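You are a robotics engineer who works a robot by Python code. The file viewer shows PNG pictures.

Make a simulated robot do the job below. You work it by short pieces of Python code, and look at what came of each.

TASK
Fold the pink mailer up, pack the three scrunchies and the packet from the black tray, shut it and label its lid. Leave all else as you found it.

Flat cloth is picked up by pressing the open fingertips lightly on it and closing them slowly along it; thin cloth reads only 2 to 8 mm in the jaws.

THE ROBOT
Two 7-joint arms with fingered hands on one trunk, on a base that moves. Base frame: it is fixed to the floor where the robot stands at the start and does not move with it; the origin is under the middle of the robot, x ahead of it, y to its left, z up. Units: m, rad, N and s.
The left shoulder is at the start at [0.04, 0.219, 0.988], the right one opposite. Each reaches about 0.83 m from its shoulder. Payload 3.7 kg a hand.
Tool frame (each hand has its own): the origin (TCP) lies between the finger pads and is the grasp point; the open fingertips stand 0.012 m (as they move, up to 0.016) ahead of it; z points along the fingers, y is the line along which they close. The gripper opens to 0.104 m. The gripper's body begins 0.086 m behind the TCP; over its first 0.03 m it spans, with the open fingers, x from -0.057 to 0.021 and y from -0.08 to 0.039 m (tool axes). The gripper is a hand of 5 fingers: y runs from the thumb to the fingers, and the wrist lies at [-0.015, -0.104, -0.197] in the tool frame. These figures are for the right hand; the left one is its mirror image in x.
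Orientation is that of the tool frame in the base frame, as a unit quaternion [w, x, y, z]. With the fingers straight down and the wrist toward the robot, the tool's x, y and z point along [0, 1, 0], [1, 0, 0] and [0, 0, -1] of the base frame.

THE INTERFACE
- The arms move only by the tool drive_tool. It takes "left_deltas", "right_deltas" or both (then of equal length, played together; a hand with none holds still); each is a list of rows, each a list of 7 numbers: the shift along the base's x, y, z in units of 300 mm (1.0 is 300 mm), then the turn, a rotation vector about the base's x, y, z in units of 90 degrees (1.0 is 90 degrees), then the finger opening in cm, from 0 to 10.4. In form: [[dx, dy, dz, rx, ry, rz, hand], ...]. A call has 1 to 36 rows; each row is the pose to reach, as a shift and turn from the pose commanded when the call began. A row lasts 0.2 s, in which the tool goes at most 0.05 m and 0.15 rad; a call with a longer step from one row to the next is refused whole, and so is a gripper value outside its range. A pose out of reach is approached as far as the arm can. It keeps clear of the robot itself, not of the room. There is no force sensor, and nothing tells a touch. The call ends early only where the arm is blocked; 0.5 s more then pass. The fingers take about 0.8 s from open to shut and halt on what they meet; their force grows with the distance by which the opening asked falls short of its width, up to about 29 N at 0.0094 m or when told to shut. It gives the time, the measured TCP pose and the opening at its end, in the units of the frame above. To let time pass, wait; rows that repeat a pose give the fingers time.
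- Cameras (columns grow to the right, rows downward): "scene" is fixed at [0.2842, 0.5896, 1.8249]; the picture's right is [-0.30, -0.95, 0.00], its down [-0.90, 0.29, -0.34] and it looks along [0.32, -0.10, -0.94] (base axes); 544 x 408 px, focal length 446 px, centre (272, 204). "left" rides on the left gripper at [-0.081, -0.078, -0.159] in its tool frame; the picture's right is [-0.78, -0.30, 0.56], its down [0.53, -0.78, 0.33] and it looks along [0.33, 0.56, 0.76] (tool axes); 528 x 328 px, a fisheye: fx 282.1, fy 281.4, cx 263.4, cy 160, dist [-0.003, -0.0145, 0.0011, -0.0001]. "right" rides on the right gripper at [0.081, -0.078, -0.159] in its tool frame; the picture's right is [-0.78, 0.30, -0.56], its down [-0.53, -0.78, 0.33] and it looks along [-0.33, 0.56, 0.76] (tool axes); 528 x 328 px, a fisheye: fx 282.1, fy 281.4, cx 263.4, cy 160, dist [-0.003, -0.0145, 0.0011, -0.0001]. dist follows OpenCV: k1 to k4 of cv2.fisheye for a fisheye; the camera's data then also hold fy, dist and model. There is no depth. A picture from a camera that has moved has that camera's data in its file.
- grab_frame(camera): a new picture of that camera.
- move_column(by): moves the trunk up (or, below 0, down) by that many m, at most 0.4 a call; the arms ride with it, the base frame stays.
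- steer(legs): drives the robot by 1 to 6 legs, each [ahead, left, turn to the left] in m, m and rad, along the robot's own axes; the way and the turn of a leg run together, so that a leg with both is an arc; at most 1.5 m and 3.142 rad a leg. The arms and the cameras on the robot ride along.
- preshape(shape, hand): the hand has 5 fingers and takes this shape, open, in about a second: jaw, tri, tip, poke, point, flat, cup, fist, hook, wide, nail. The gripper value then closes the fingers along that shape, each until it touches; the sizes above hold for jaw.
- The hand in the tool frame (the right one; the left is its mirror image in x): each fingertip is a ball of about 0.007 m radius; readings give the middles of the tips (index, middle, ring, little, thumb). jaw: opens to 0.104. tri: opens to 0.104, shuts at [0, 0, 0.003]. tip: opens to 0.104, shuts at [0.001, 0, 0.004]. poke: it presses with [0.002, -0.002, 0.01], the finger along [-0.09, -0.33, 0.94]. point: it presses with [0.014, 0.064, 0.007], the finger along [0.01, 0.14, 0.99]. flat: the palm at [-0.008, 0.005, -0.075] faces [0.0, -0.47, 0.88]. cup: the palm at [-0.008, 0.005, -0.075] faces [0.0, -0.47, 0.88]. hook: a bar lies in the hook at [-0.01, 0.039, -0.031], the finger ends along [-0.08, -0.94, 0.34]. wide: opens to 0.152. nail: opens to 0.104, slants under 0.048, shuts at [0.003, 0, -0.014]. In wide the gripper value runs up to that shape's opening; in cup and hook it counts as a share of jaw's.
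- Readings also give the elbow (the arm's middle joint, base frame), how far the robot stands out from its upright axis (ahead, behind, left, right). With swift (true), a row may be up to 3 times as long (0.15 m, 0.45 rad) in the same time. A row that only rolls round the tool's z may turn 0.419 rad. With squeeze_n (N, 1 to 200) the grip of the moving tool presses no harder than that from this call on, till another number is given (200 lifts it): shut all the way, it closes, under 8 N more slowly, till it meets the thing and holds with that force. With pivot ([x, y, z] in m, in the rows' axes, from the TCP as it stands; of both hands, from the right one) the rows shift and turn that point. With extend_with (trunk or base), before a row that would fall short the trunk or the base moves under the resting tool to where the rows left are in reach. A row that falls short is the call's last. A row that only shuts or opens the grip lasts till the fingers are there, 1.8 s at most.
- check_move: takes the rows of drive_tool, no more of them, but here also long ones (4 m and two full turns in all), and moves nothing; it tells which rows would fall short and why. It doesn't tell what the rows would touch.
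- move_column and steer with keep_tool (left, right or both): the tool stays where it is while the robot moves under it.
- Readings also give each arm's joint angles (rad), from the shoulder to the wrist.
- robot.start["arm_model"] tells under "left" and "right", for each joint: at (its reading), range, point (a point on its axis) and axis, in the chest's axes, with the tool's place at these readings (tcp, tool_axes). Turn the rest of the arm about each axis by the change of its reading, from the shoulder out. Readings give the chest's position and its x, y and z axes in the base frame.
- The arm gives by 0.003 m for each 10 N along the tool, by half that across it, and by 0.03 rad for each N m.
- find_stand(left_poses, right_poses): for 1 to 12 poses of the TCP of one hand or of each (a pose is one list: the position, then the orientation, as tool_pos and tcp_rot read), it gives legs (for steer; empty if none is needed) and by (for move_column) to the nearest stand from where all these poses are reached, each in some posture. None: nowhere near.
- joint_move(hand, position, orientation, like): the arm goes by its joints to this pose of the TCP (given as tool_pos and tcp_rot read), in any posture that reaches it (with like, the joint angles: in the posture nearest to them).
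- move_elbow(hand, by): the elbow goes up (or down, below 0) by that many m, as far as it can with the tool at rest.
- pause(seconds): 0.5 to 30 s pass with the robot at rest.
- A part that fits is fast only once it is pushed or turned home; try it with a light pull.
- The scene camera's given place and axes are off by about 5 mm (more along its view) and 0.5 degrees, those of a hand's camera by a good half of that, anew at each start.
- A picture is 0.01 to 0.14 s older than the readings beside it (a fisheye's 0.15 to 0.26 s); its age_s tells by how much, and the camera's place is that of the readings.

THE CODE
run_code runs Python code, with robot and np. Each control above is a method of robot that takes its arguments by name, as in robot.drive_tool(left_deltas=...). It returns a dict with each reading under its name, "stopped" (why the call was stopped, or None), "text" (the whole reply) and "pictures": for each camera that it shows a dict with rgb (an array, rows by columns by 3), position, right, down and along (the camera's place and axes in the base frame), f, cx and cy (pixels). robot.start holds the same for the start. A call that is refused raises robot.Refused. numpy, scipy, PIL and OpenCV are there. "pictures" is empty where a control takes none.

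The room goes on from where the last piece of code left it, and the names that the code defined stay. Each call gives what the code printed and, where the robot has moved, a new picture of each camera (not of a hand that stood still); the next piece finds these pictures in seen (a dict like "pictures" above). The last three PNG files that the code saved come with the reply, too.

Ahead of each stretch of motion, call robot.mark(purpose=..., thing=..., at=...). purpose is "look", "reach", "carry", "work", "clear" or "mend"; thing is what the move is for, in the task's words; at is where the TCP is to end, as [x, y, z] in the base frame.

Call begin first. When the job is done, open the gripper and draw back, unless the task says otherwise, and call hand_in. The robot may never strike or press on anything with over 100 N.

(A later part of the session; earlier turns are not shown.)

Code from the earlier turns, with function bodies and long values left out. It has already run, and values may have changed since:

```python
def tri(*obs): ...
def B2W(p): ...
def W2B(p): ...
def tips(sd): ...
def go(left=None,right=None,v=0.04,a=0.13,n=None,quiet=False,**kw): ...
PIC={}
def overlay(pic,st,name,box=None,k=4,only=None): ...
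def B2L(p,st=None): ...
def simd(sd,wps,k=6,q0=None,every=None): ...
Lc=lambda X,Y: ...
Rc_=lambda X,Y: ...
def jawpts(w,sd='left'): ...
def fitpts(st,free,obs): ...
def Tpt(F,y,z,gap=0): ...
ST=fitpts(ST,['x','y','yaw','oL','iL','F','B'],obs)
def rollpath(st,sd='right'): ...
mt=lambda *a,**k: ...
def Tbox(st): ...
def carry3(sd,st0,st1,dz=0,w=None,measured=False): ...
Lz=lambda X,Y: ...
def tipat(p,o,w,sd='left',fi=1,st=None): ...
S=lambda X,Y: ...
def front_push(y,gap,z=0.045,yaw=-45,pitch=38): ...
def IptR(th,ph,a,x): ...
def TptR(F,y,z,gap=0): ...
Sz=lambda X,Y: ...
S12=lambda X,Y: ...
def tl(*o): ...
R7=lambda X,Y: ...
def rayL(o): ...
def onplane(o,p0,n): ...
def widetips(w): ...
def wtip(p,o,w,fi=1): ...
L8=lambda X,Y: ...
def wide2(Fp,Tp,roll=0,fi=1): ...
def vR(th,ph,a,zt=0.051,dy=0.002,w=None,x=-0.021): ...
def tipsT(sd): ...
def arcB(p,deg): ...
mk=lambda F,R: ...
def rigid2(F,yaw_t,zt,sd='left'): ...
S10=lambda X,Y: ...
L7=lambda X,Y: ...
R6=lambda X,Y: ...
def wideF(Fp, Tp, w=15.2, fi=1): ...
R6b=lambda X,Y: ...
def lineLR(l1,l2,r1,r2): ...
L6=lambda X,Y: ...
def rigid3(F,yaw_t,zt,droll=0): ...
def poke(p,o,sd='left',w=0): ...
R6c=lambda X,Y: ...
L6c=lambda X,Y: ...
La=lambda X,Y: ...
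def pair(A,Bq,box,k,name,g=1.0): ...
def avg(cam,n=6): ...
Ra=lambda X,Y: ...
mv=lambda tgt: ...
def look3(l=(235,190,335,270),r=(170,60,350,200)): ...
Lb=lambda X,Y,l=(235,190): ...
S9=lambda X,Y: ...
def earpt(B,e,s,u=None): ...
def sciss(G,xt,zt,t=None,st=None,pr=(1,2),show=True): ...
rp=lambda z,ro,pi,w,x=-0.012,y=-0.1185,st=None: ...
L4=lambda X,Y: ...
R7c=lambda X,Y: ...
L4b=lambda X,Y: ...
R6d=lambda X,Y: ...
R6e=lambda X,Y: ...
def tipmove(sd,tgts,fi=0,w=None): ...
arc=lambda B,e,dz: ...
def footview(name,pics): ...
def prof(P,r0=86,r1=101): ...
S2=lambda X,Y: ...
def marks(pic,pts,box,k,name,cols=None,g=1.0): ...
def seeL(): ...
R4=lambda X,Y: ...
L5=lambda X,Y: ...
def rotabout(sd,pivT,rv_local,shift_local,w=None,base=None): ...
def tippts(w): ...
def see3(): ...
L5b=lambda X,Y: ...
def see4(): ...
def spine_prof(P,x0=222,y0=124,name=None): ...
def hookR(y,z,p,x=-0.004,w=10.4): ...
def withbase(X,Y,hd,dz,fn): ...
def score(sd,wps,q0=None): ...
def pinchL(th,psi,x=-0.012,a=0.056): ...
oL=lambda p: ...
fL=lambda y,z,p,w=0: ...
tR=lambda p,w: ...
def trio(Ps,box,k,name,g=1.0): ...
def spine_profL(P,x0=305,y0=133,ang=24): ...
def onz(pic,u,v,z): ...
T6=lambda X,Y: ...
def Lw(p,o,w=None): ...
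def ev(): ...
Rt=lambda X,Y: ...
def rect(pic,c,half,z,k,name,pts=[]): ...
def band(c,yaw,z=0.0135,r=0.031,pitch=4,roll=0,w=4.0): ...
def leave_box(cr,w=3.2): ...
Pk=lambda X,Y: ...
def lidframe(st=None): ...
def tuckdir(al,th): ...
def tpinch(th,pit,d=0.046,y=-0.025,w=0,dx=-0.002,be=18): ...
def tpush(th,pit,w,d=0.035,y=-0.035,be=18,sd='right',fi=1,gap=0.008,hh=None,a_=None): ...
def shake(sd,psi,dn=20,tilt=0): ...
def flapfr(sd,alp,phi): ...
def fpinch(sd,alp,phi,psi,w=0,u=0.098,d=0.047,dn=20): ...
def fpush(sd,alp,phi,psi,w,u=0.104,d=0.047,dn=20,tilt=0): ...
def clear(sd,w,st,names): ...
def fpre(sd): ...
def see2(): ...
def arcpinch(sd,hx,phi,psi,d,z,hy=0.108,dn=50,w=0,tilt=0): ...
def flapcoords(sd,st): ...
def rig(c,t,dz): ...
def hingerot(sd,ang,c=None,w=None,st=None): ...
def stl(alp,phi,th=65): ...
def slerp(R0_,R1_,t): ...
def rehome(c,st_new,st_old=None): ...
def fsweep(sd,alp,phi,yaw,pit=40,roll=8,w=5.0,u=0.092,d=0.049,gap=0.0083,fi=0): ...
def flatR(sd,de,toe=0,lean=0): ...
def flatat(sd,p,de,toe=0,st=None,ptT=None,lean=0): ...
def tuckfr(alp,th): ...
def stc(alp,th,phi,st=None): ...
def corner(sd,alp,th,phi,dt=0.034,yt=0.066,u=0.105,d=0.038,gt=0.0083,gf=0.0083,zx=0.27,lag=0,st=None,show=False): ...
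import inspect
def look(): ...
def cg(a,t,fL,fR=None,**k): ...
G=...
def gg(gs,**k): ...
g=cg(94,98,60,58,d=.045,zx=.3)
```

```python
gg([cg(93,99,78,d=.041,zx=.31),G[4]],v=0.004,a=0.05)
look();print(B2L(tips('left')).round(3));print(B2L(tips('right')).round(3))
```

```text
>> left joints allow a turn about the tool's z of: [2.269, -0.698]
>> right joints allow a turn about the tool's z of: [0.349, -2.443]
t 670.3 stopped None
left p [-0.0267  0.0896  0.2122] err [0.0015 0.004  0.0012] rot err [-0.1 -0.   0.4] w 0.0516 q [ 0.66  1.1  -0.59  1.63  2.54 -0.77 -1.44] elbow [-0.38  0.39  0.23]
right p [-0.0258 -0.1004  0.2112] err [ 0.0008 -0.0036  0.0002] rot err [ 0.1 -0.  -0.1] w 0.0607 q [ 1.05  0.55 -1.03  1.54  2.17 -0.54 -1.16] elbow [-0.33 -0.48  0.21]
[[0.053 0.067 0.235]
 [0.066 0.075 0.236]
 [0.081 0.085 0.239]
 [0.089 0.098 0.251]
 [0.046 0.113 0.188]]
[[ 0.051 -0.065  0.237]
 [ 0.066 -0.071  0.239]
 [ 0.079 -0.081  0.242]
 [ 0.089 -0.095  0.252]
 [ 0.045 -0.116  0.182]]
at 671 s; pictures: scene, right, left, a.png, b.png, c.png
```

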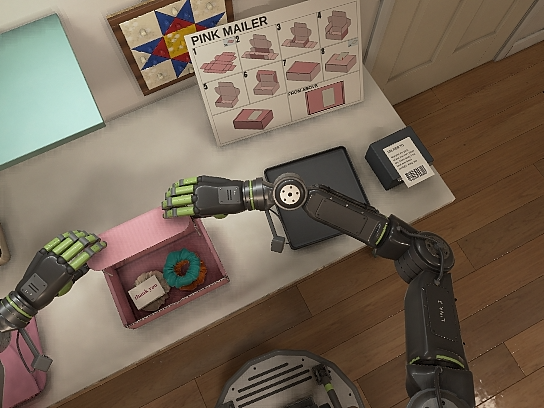

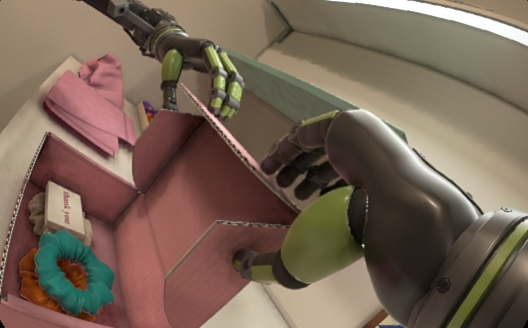

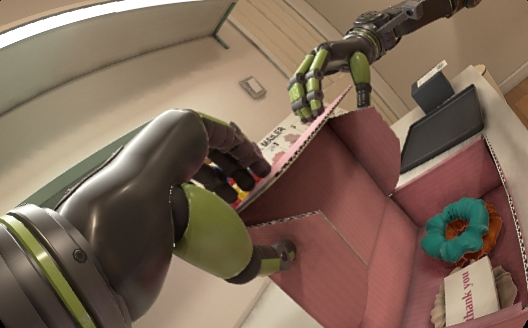

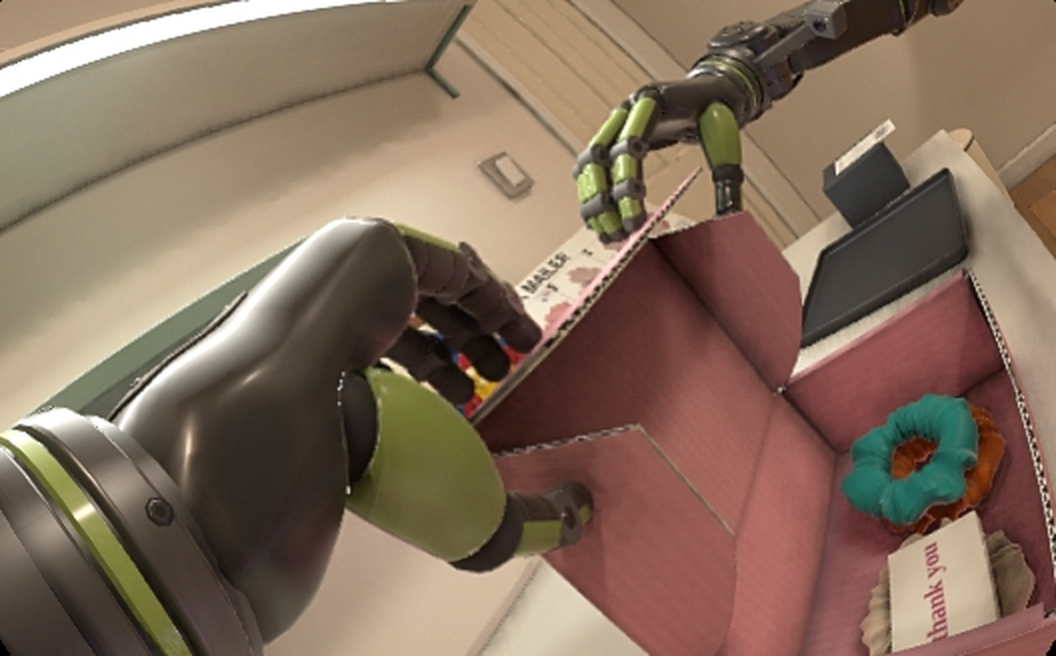

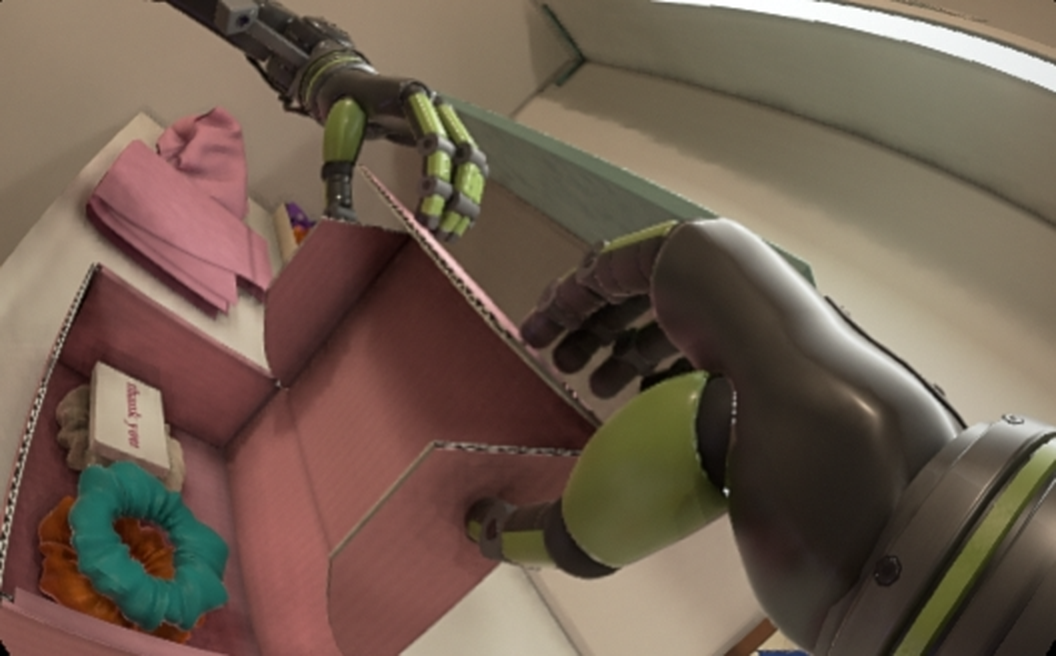

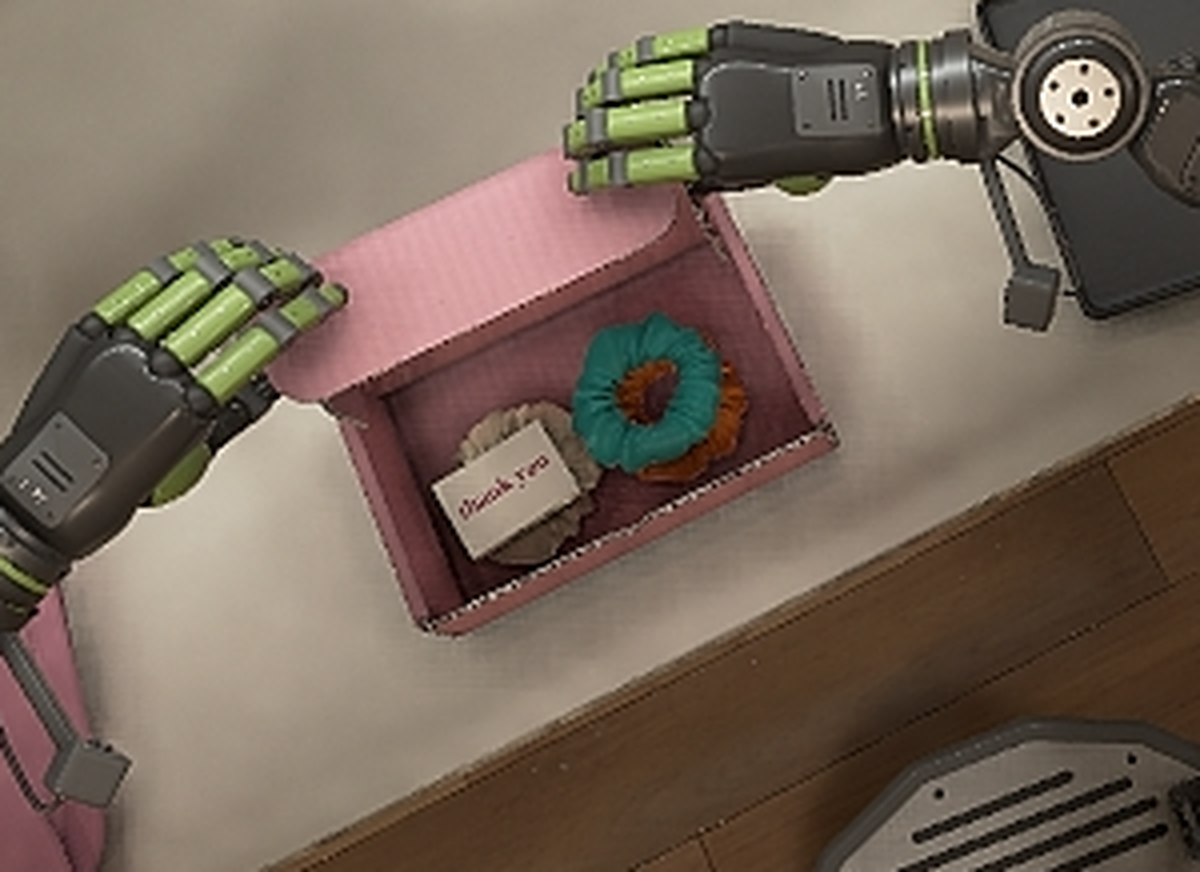

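```python
obs=[(*S(421,626),'oL',3),(*S(834,428),'oR',3),(*S(453,636),'base',3),(*S(838,446),'base',0),
(*Lc(640,427),'dL',4),(*Lc(735,535),'dL',3),(*Lc(747,211),'dR',4),(*Lc(799,272),'dR',3),(*Lc(780,391),'lid',0),(*Lc(968,270),'oR',3),(*Lc(700,168),'tuck',5),
(*Rc_(433,442),'dR',4),(*Rc_(330,555),'dR',3),(*Rc_(321,218),'dL',4),(*Rc_(266,292),'dL',3),(*Rc_(281,386),'lid',1),(*Rc_(95,265),'oL',3),(*Rc_(362,166),'tuck',4)]
s2=fitpts(dict(ST,dL=90,dR=90,tuck=98),['x','y','yaw','B','lid','dL','dR','tuck'],obs);print(lidframe(s2))
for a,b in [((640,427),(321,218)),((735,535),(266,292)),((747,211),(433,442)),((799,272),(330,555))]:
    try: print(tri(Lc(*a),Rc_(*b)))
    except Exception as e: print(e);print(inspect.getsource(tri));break
overlay(PIC['left'],s2,'a.png',(220,60,528,328),4);overlay(PIC['right'],s2,'b.png',(0,50,330,328),4);overlay(PIC['scene'],s2,'c.png',(50,170,250,340),6)
```

```text
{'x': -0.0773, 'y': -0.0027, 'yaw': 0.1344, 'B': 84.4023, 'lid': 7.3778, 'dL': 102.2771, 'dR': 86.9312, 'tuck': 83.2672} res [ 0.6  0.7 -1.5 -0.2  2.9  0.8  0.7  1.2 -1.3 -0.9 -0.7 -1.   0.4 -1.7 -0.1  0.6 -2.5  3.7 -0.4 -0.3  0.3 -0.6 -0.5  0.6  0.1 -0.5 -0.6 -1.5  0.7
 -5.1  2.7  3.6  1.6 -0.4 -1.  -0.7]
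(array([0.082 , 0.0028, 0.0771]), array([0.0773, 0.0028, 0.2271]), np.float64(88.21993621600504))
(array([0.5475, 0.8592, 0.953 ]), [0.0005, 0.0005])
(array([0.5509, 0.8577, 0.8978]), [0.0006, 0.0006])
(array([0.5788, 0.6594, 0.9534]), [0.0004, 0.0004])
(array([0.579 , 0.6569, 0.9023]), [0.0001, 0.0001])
at 671 s; pictures: a.png, b.png, c.png
```

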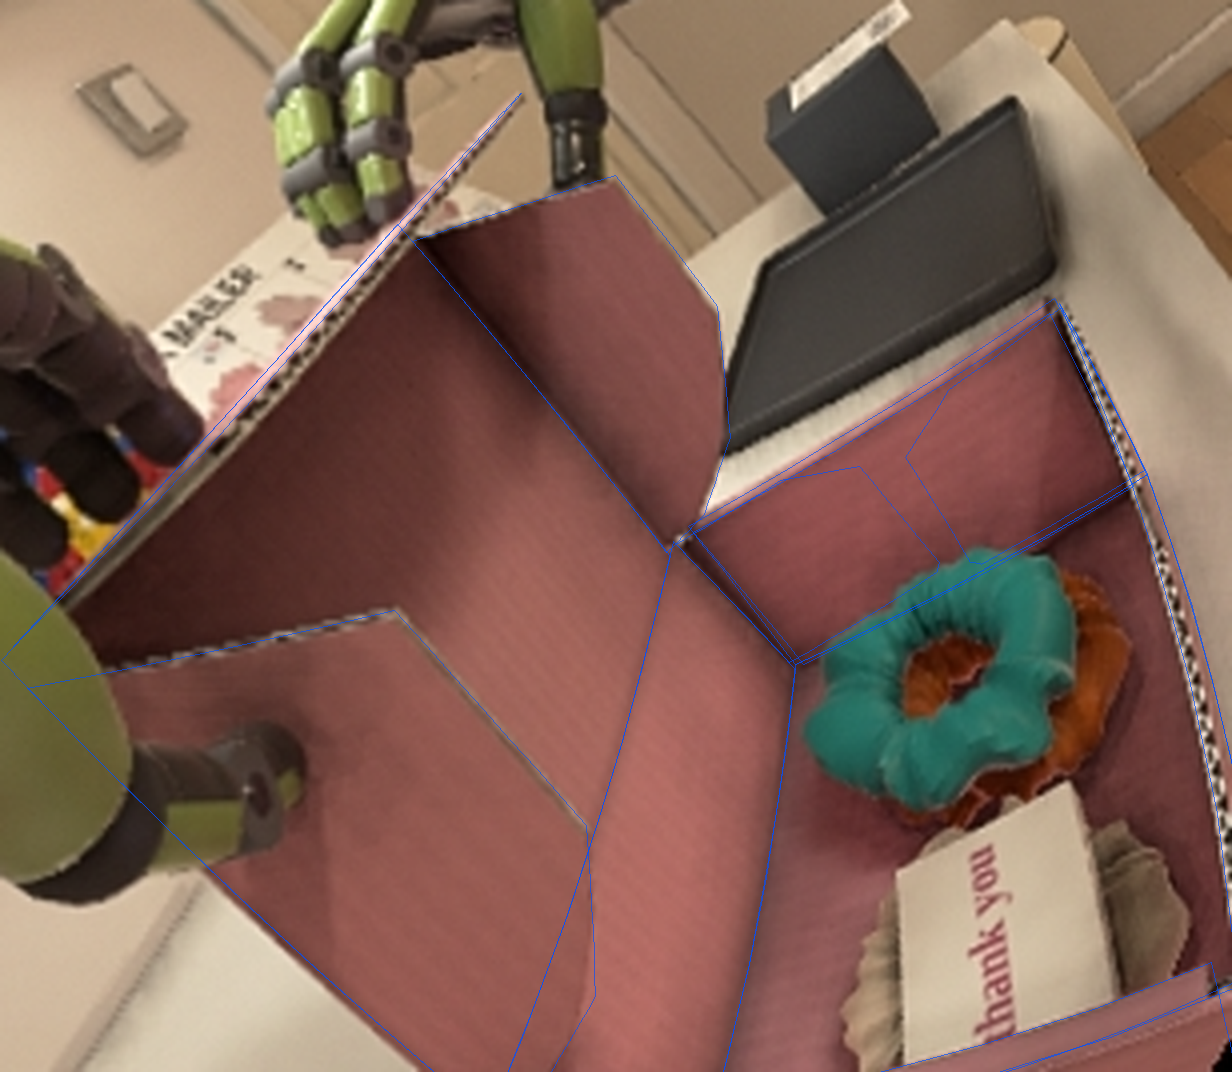

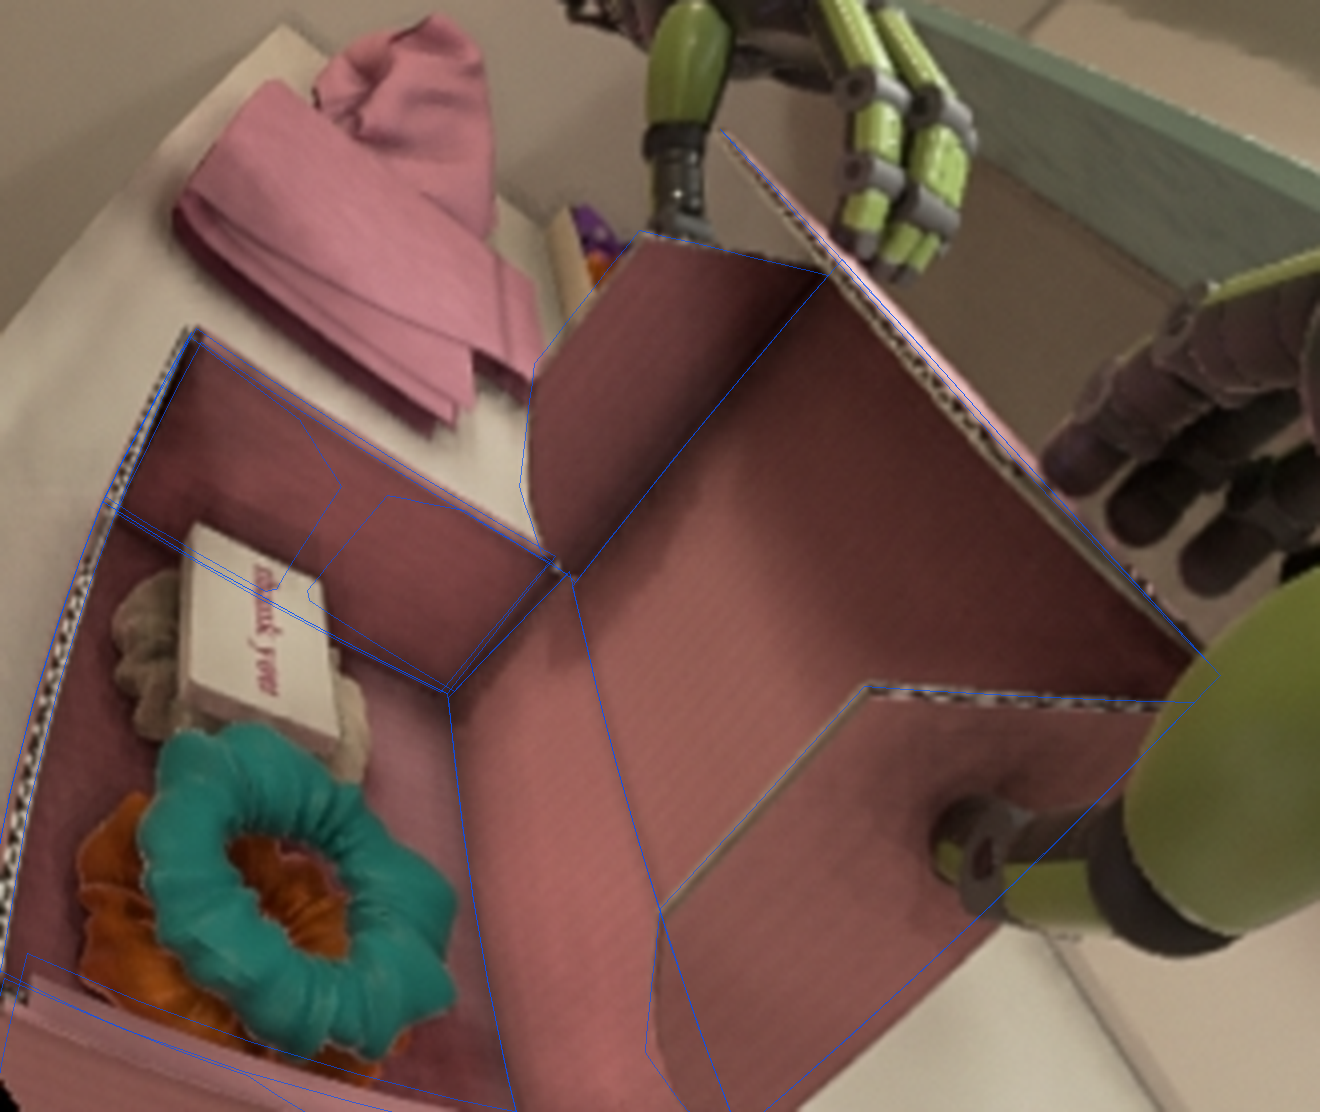

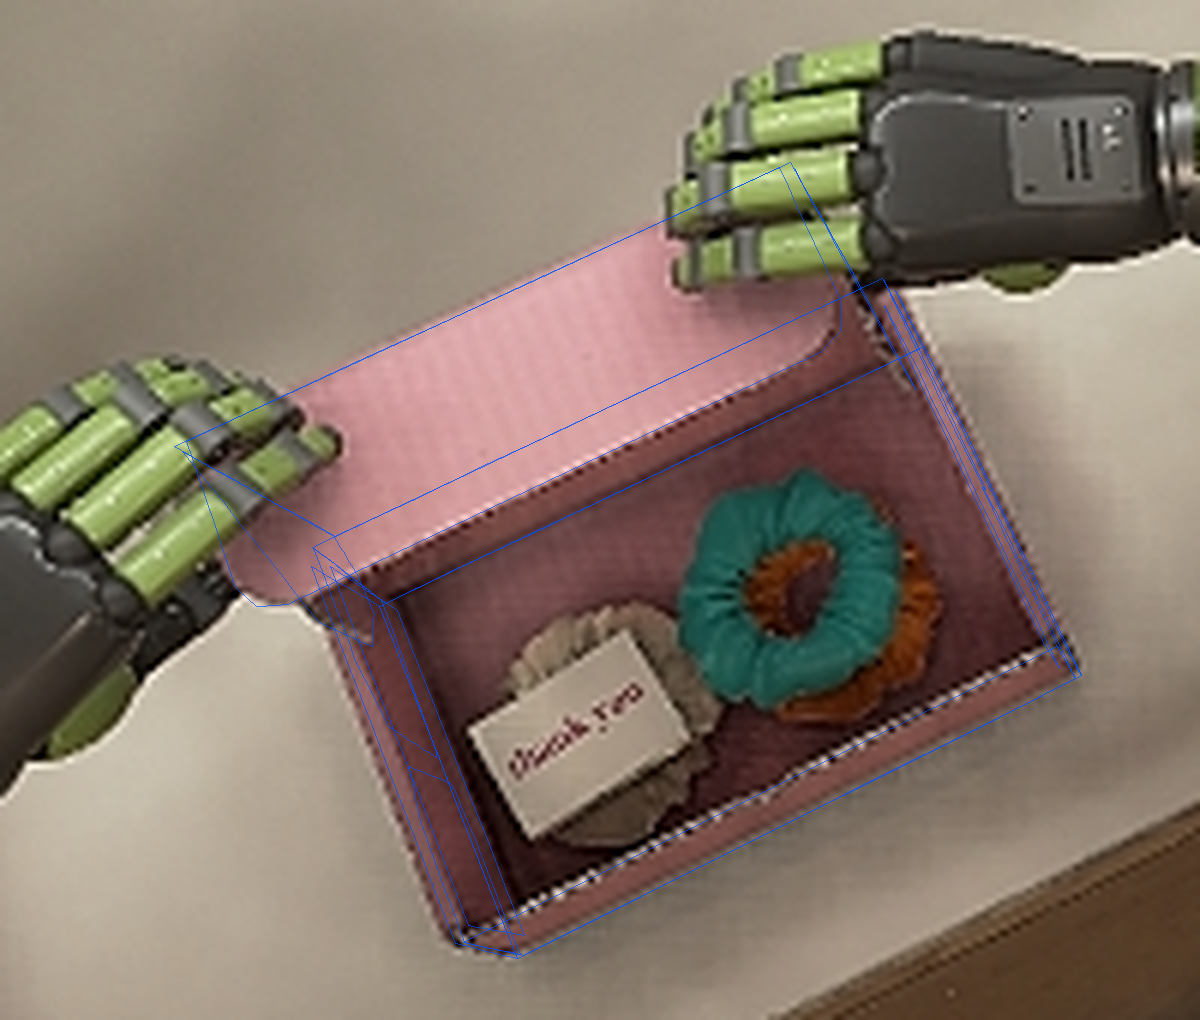

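```python
ST.update(x=-0.0765,y=-0.004,yaw=0.3)
gg([cg(88,100,99,103,zx=.33),cg(78,100,99,103,zx=.33),cg(66,100,99,103,zx=.33)],v=0.008,a=0.06)
look();print(B2L(tips('left')).round(3));print(B2L(tips('right')).round(3))
```

```text
>> left joints allow a turn about the tool's z of: [2.443, -1.745]
>> right joints allow a turn about the tool's z of: [1.745, -4.887]
t 673.4 stopped None
left p [-0.085   0.0886  0.1836] err [-0.0034  0.0017 -0.0011] rot err [ 0.1 -0.1  0.6] w 0.0484 q [ 0.08  0.89 -0.02  1.83  2.44 -0.84 -1.9 ] elbow [-0.45  0.37  0.15]
right p [-0.0813 -0.0968  0.1857] err [-0.0008 -0.0031  0.0011] rot err [-0.2  0.  -0.4] w 0.0467 q [ 0.63  0.52 -0.76  1.76  2.15 -0.52 -1.74] elbow [-0.4  -0.47  0.13]
[[-0.016  0.066  0.204]
 [-0.003  0.075  0.211]
 [ 0.009  0.085  0.218]
 [ 0.012  0.098  0.233]
 [ 0.     0.111  0.16 ]]
[[-0.012 -0.069  0.206]
 [ 0.    -0.075  0.212]
 [ 0.011 -0.088  0.218]
 [ 0.016 -0.101  0.233]
 [ 0.002 -0.11   0.161]]
at 673 s; pictures: scene, right, left, a.png, b.png, c.png
```

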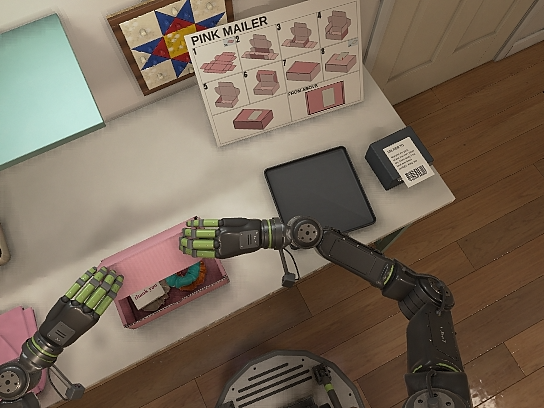

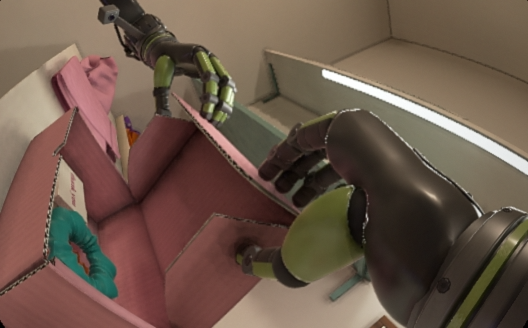

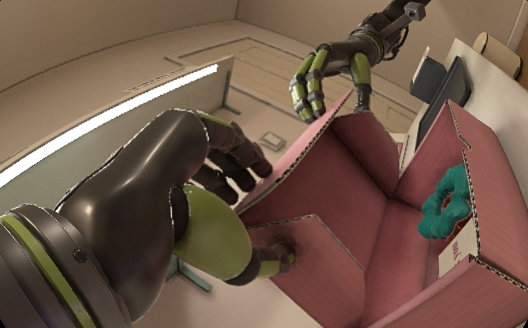

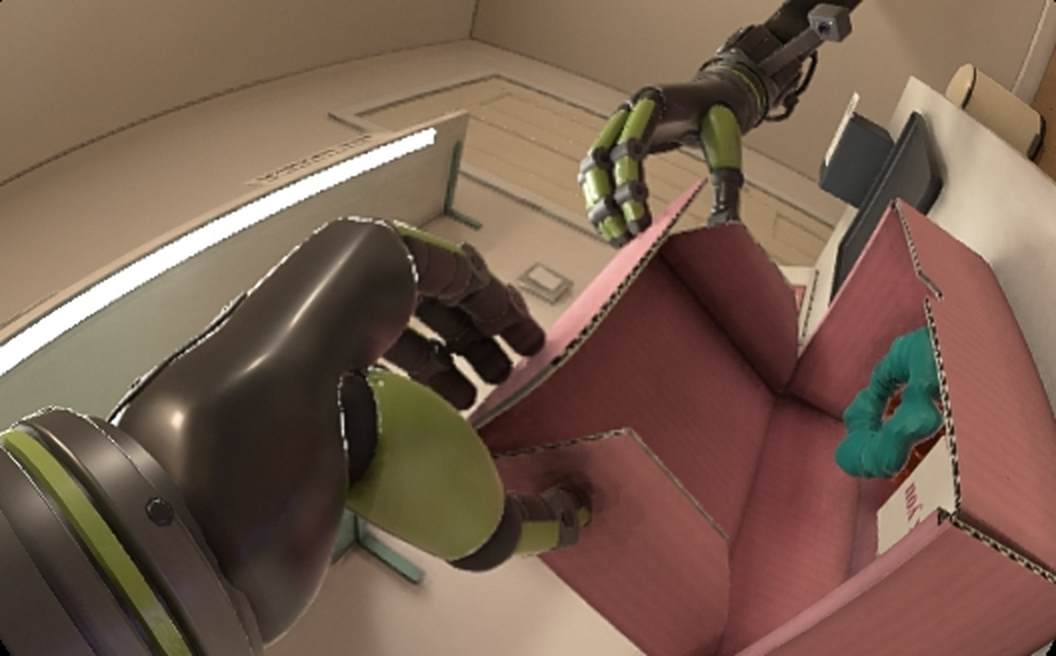

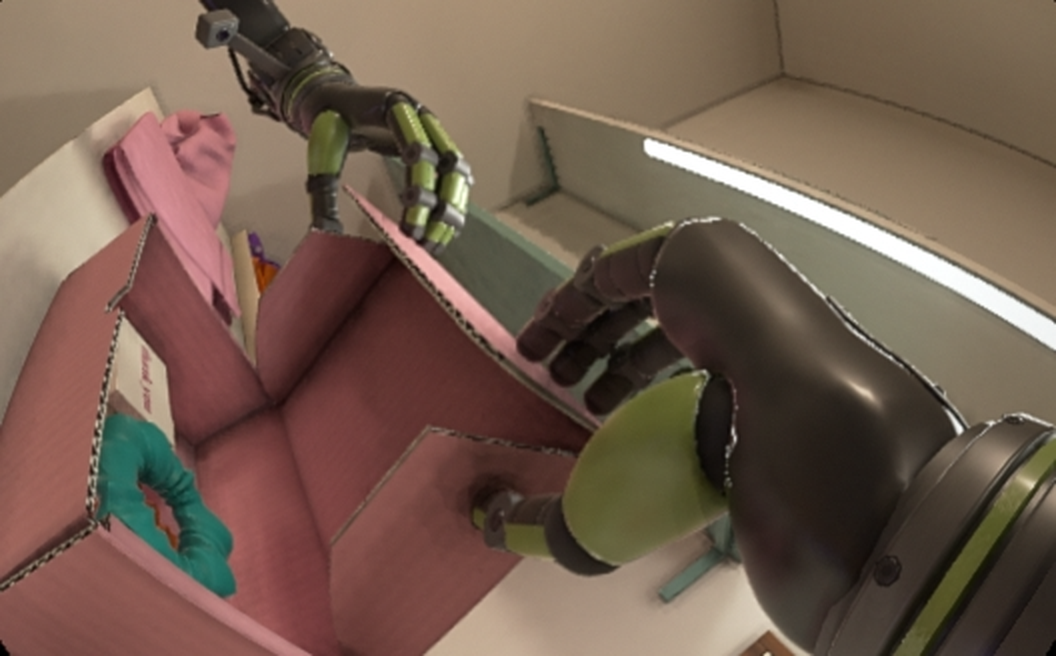

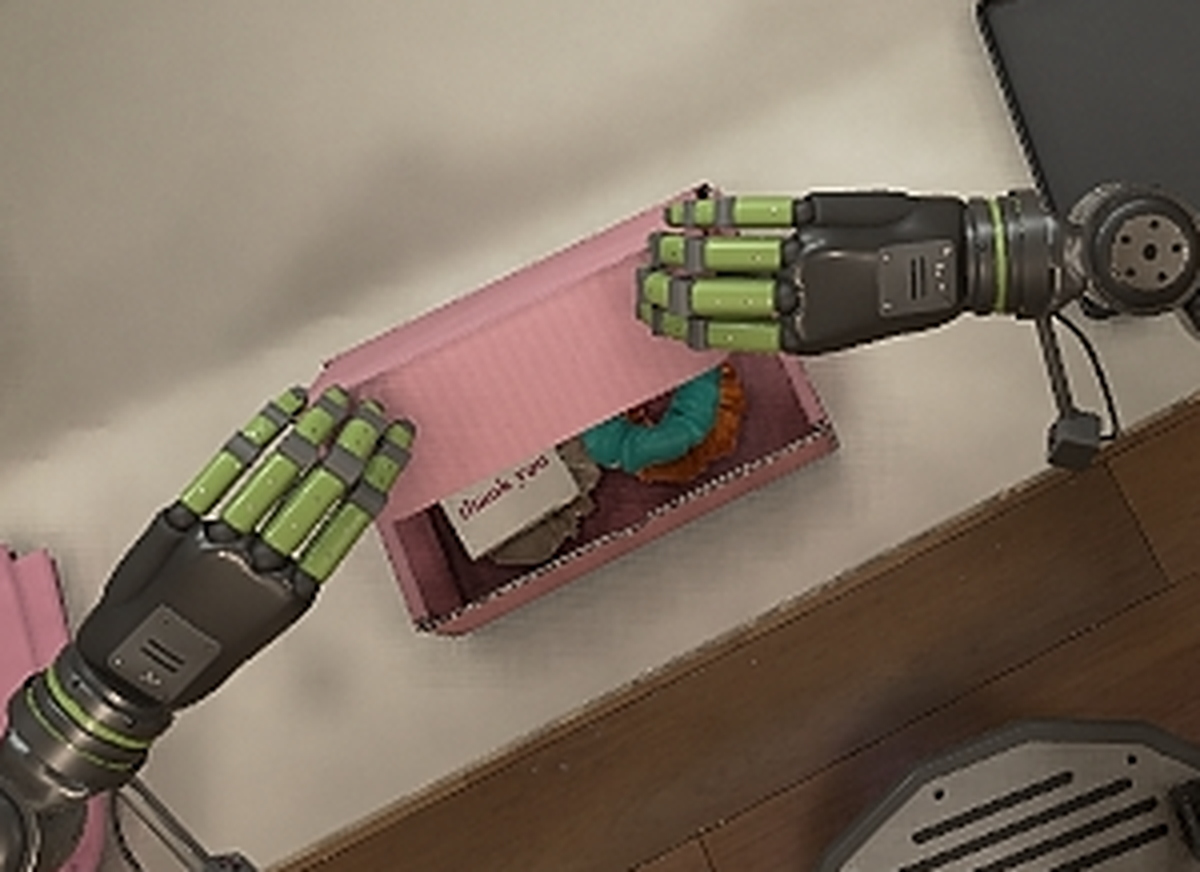

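```python
G2=[cg(55,99,99,102,zx=.33),cg(44,98,98,101,zx=.33,lag=5),cg(34,96,97,100,zx=.33,lag=10),cg(27,96,97,100,zx=.33,lag=14,u=0.11,d=0.034)]
for sd in ('left','right'):
    simd(sd,[g[sd] for g in G2])
    for g,a in zip(G2,(55,44,34,27)):
        Pp,Rd=jawpts(g[sd][2],sd);P=g[sd][0]+Pp@g[sd][1].T;i=np.argmin(P[:,2]-Rd)
        print(a,'lowest',i,(P[i]).round(3),round(P[i,2]-Rd[i],3),clear(sd,g[sd],stc(a,96,96),['lid','tuck','oL','oR','F']))
```

```text
left [-0.1    0.087  0.167] [-0.02  0.77  0.07  1.82  2.44 -0.96 -2.16] e 0.0 elb [-0.48  0.34  0.12] wr [-0.19  0.29  0.16]
left [-0.115  0.087  0.146] [-0.05  0.7   0.1   1.78  2.43 -1.09 -2.36] e 0.0 elb [-0.49  0.33  0.1 ] wr [-0.2   0.3   0.13]
left [-0.125  0.087  0.124] [-0.06  0.65  0.1   1.72  2.41 -1.21 -2.54] e 0.0 elb [-0.49  0.32  0.09] wr [-0.2   0.3   0.11]
left [-0.131  0.087  0.111] [-0.09  0.65  0.12  1.73  2.35 -1.24 -2.66] e 0.0 elb [-0.5   0.32  0.09] wr [-0.2   0.3   0.11]
55 lowest 38 [-0.237  0.213  0.108] 0.086 {'lid': (0.007, 14), 'tuck': (0.001, 0), 'oL': (0.055, 29), 'oR': (0.206, 0), 'F': (0.069, 31)}
44 lowest 38 [-0.237  0.22   0.071] 0.049 {'lid': (0.006, 14), 'tuck': (0.002, 0), 'oL': (0.035, 29), 'oR': (0.195, 0), 'F': (0.048, 31)}
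34 lowest 38 [-0.231  0.226  0.039] 0.017 {'lid': (0.006, 14), 'tuck': (0.003, 0), 'oL': (0.016, 29), 'oR': (0.187, 0), 'F': (0.033, 31)}
27 lowest 38 [-0.228  0.233  0.026] 0.004 {'lid': (0.006, 14), 'tuck': (0.003, 0), 'oL': (0.009, 29), 'oR': (0.183, 0), 'F': (0.027, 30)}
right [-0.099 -0.094  0.167] [ 0.47  0.46 -0.66  1.77  2.17 -0.61 -2.06] e 0.0 elb [-0.43 -0.45  0.09] wr [-0.18 -0.3   0.16]
right [-0.114 -0.094  0.145] [ 0.39  0.41 -0.59  1.74  2.19 -0.75 -2.3 ] e 0.0 elb [-0.44 -0.44  0.08] wr [-0.19 -0.3   0.13]
right [-0.124 -0.095  0.124] [ 0.34  0.38 -0.56  1.68  2.21 -0.87 -2.51] e 0.0 elb [-0.45 -0.43  0.07] wr [-0.19 -0.31  0.11]
right [-0.13  -0.095  0.111] [ 0.33  0.4  -0.57  1.7   2.14 -0.88 -2.61] e 0.0 elb [-0.46 -0.43  0.07] wr [-0.2  -0.31  0.1 ]
55 lowest 38 [-0.233 -0.222  0.106] 0.084 {'lid': (0.007, 14), 'tuck': (0.001, 0), 'oL': (0.206, 0), 'oR': (0.055, 29), 'F': (0.068, 31)}
44 lowest 38 [-0.233 -0.229  0.069] 0.047 {'lid': (0.006, 14), 'tuck': (0.002, 0), 'oL': (0.195, 0), 'oR': (0.035, 29), 'F': (0.047, 31)}
34 lowest 38 [-0.227 -0.235  0.036] 0.014 {'lid': (0.005, 14), 'tuck': (0.002, 7), 'oL': (0.187, 0), 'oR': (0.016, 29), 'F': (0.032, 31)}
27 lowest 38 [-0.223 -0.242  0.024] 0.002 {'lid': (0.006, 14), 'tuck': (0.003, 0), 'oL': (0.183, 0), 'oR': (0.008, 29), 'F': (0.026, 30)}
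at 673 s; pictures: none, as the robot has not moved
```

```python
gg([G2[0],cg(42,97,98,101,zx=.33,lag=6)],v=0.008,a=0.06)
look();print(B2L(tips('left')).round(3));print(B2L(tips('right')).round(3))
```

```text
>> left joints allow a turn about the tool's z of: [4.363, -2.618]
>> right joints allow a turn about the tool's z of: [2.094, -4.538]
t 675.4 stopped None
left p [-0.1199  0.089   0.1424] err [-0.0025  0.002   0.0008] rot err [-0.1 -0.3 -0. ] w 0.0518 q [-0.06  0.67  0.11  1.77  2.41 -1.13 -2.38] elbow [-0.49  0.33  0.09]
right p [-0.1172 -0.0963  0.1418] err [-0.0007 -0.0018  0.0003] rot err [0.2 0.1 0.3] w 0.0509 q [ 0.37  0.4  -0.57  1.72  2.22 -0.8  -2.36] elbow [-0.45 -0.44  0.07]
[[-0.059  0.067  0.157]
 [-0.05   0.073  0.17 ]
 [-0.041  0.083  0.182]
 [-0.041  0.096  0.198]
 [-0.024  0.113  0.123]]
[[-0.058 -0.066  0.159]
 [-0.048 -0.073  0.169]
 [-0.039 -0.085  0.179]
 [-0.04  -0.096  0.195]
 [-0.022 -0.111  0.12 ]]
at 676 s; pictures: scene, right, left, a.png, b.png, c.png
```

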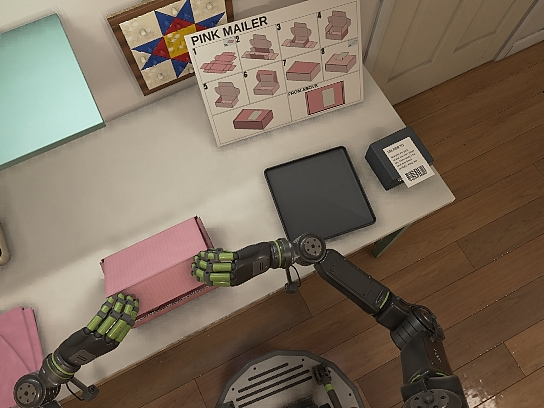

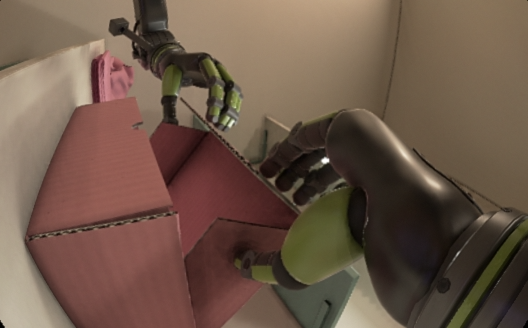

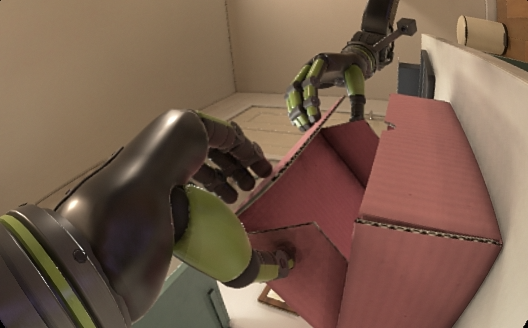

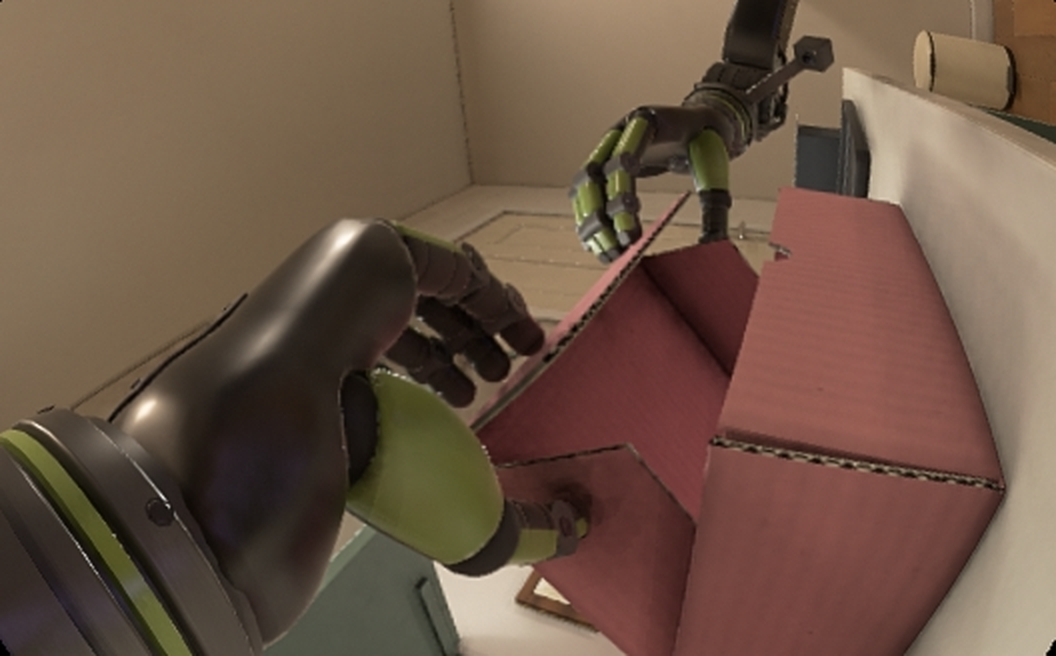

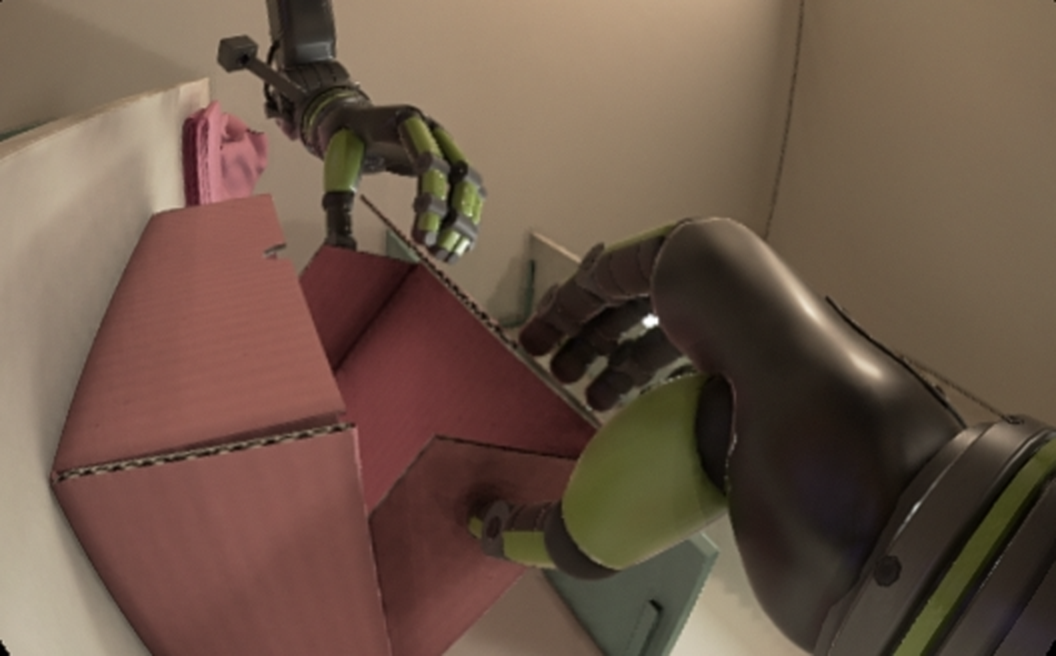

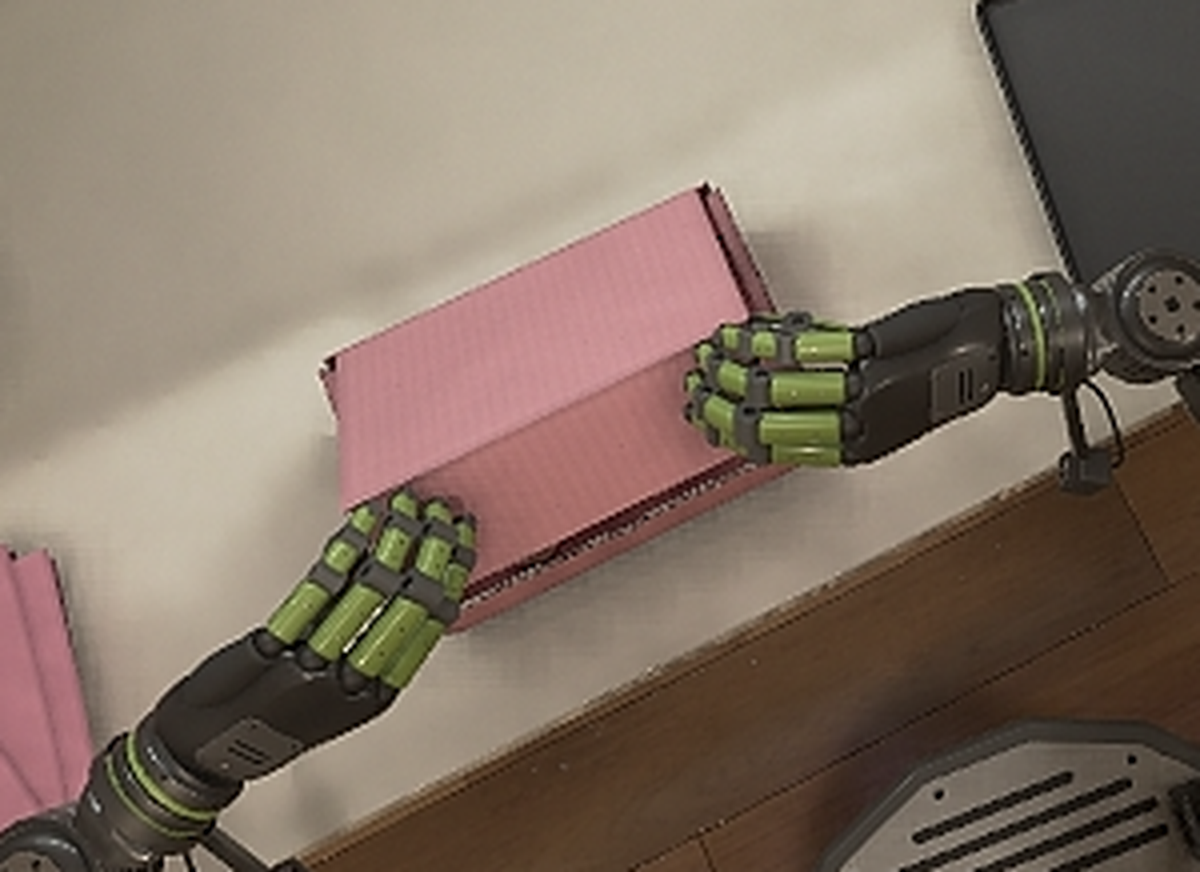

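```python
obs=[(*S(335,357),'lid',1),(*S(698,186),'lid',0),(*S(320,372),'oL',2),(*S(719,190),'oR',2),
(*Lc(629,445),'dL',4),(*Lc(729,239),'dR',4),(*Lc(712,441),'oL',3),(*Lc(1004,488),'base',3),(*Lc(782,187),'oR',3),(*Lc(899,204),'base',0),(*Lc(690,192),'tuck',5),
(*Rc_(435,435),'dR',4),(*Rc_(322,244),'dL',4),(*Rc_(354,427),'oR',3),(*Rc_(53,479),'base',0),(*Rc_(271,195),'oL',3),(*Rc_(154,213),'base',3),(*Rc_(361,196),'tuck',4)]
s2=fitpts(dict(ST,dL=95,dR=95,tuck=90,lid=50),['x','y','yaw','B','lid','dL','dR','tuck'],obs);print(lidframe(s2))
for nm,a,b in [('dL4',(629,445),(322,244)),('dR4',(729,239),(435,435)),('oL3',(712,441),(271,195)),('oR3',(782,187),(354,427)),('FL',(1004,488),(154,213)),('FR',(899,204),(53,479))]:
    print(nm,B2L(W2B(tri(Lc(*a),Rc_(*b))[0])).round(4))
overlay(PIC['left'],s2,'a.png',(220,60,528,328),4);overlay(PIC['right'],s2,'b.png',(0,50,330,328),4);overlay(PIC['scene'],s2,'c.png',(70,190,250,340),7)
```

```text
{'x': -0.0758, 'y': -0.0028, 'yaw': -0.0469, 'B': 85.2659, 'lid': 53.5745, 'dL': 97.7548, 'dR': 98.069, 'tuck': 84.3019} res [ 2.1 -0.2 -0.7  1.4  1.7  0.6 -0.5  0.4 -1.  -0.2 -0.  -0.8 -0.9 -1.  -0.8 -1.8 -1.6  2.8 -0.7  1.5 -0.4 -0.4 -2.3  0.4  0.3  0.3 -2.3 -0.4  2.2
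 -1.2  0.8  3.2  0.5  2.1  0.2  1. ]
(array([0.0834, 0.0007, 0.0772]), array([-0.0296,  0.0014,  0.176 ]), np.float64(41.16012037341996))
dL4 [-0.0504  0.1006  0.1057]
dR4 [-0.0507 -0.097   0.107 ]
oL3 [-0.0782  0.1255  0.0777]
oR3 [-0.0794 -0.1226  0.0778]
FL [-0.0766  0.1237  0.0029]
FR [-0.0778 -0.1199  0.0023]
at 676 s; pictures: a.png, b.png, c.png
```

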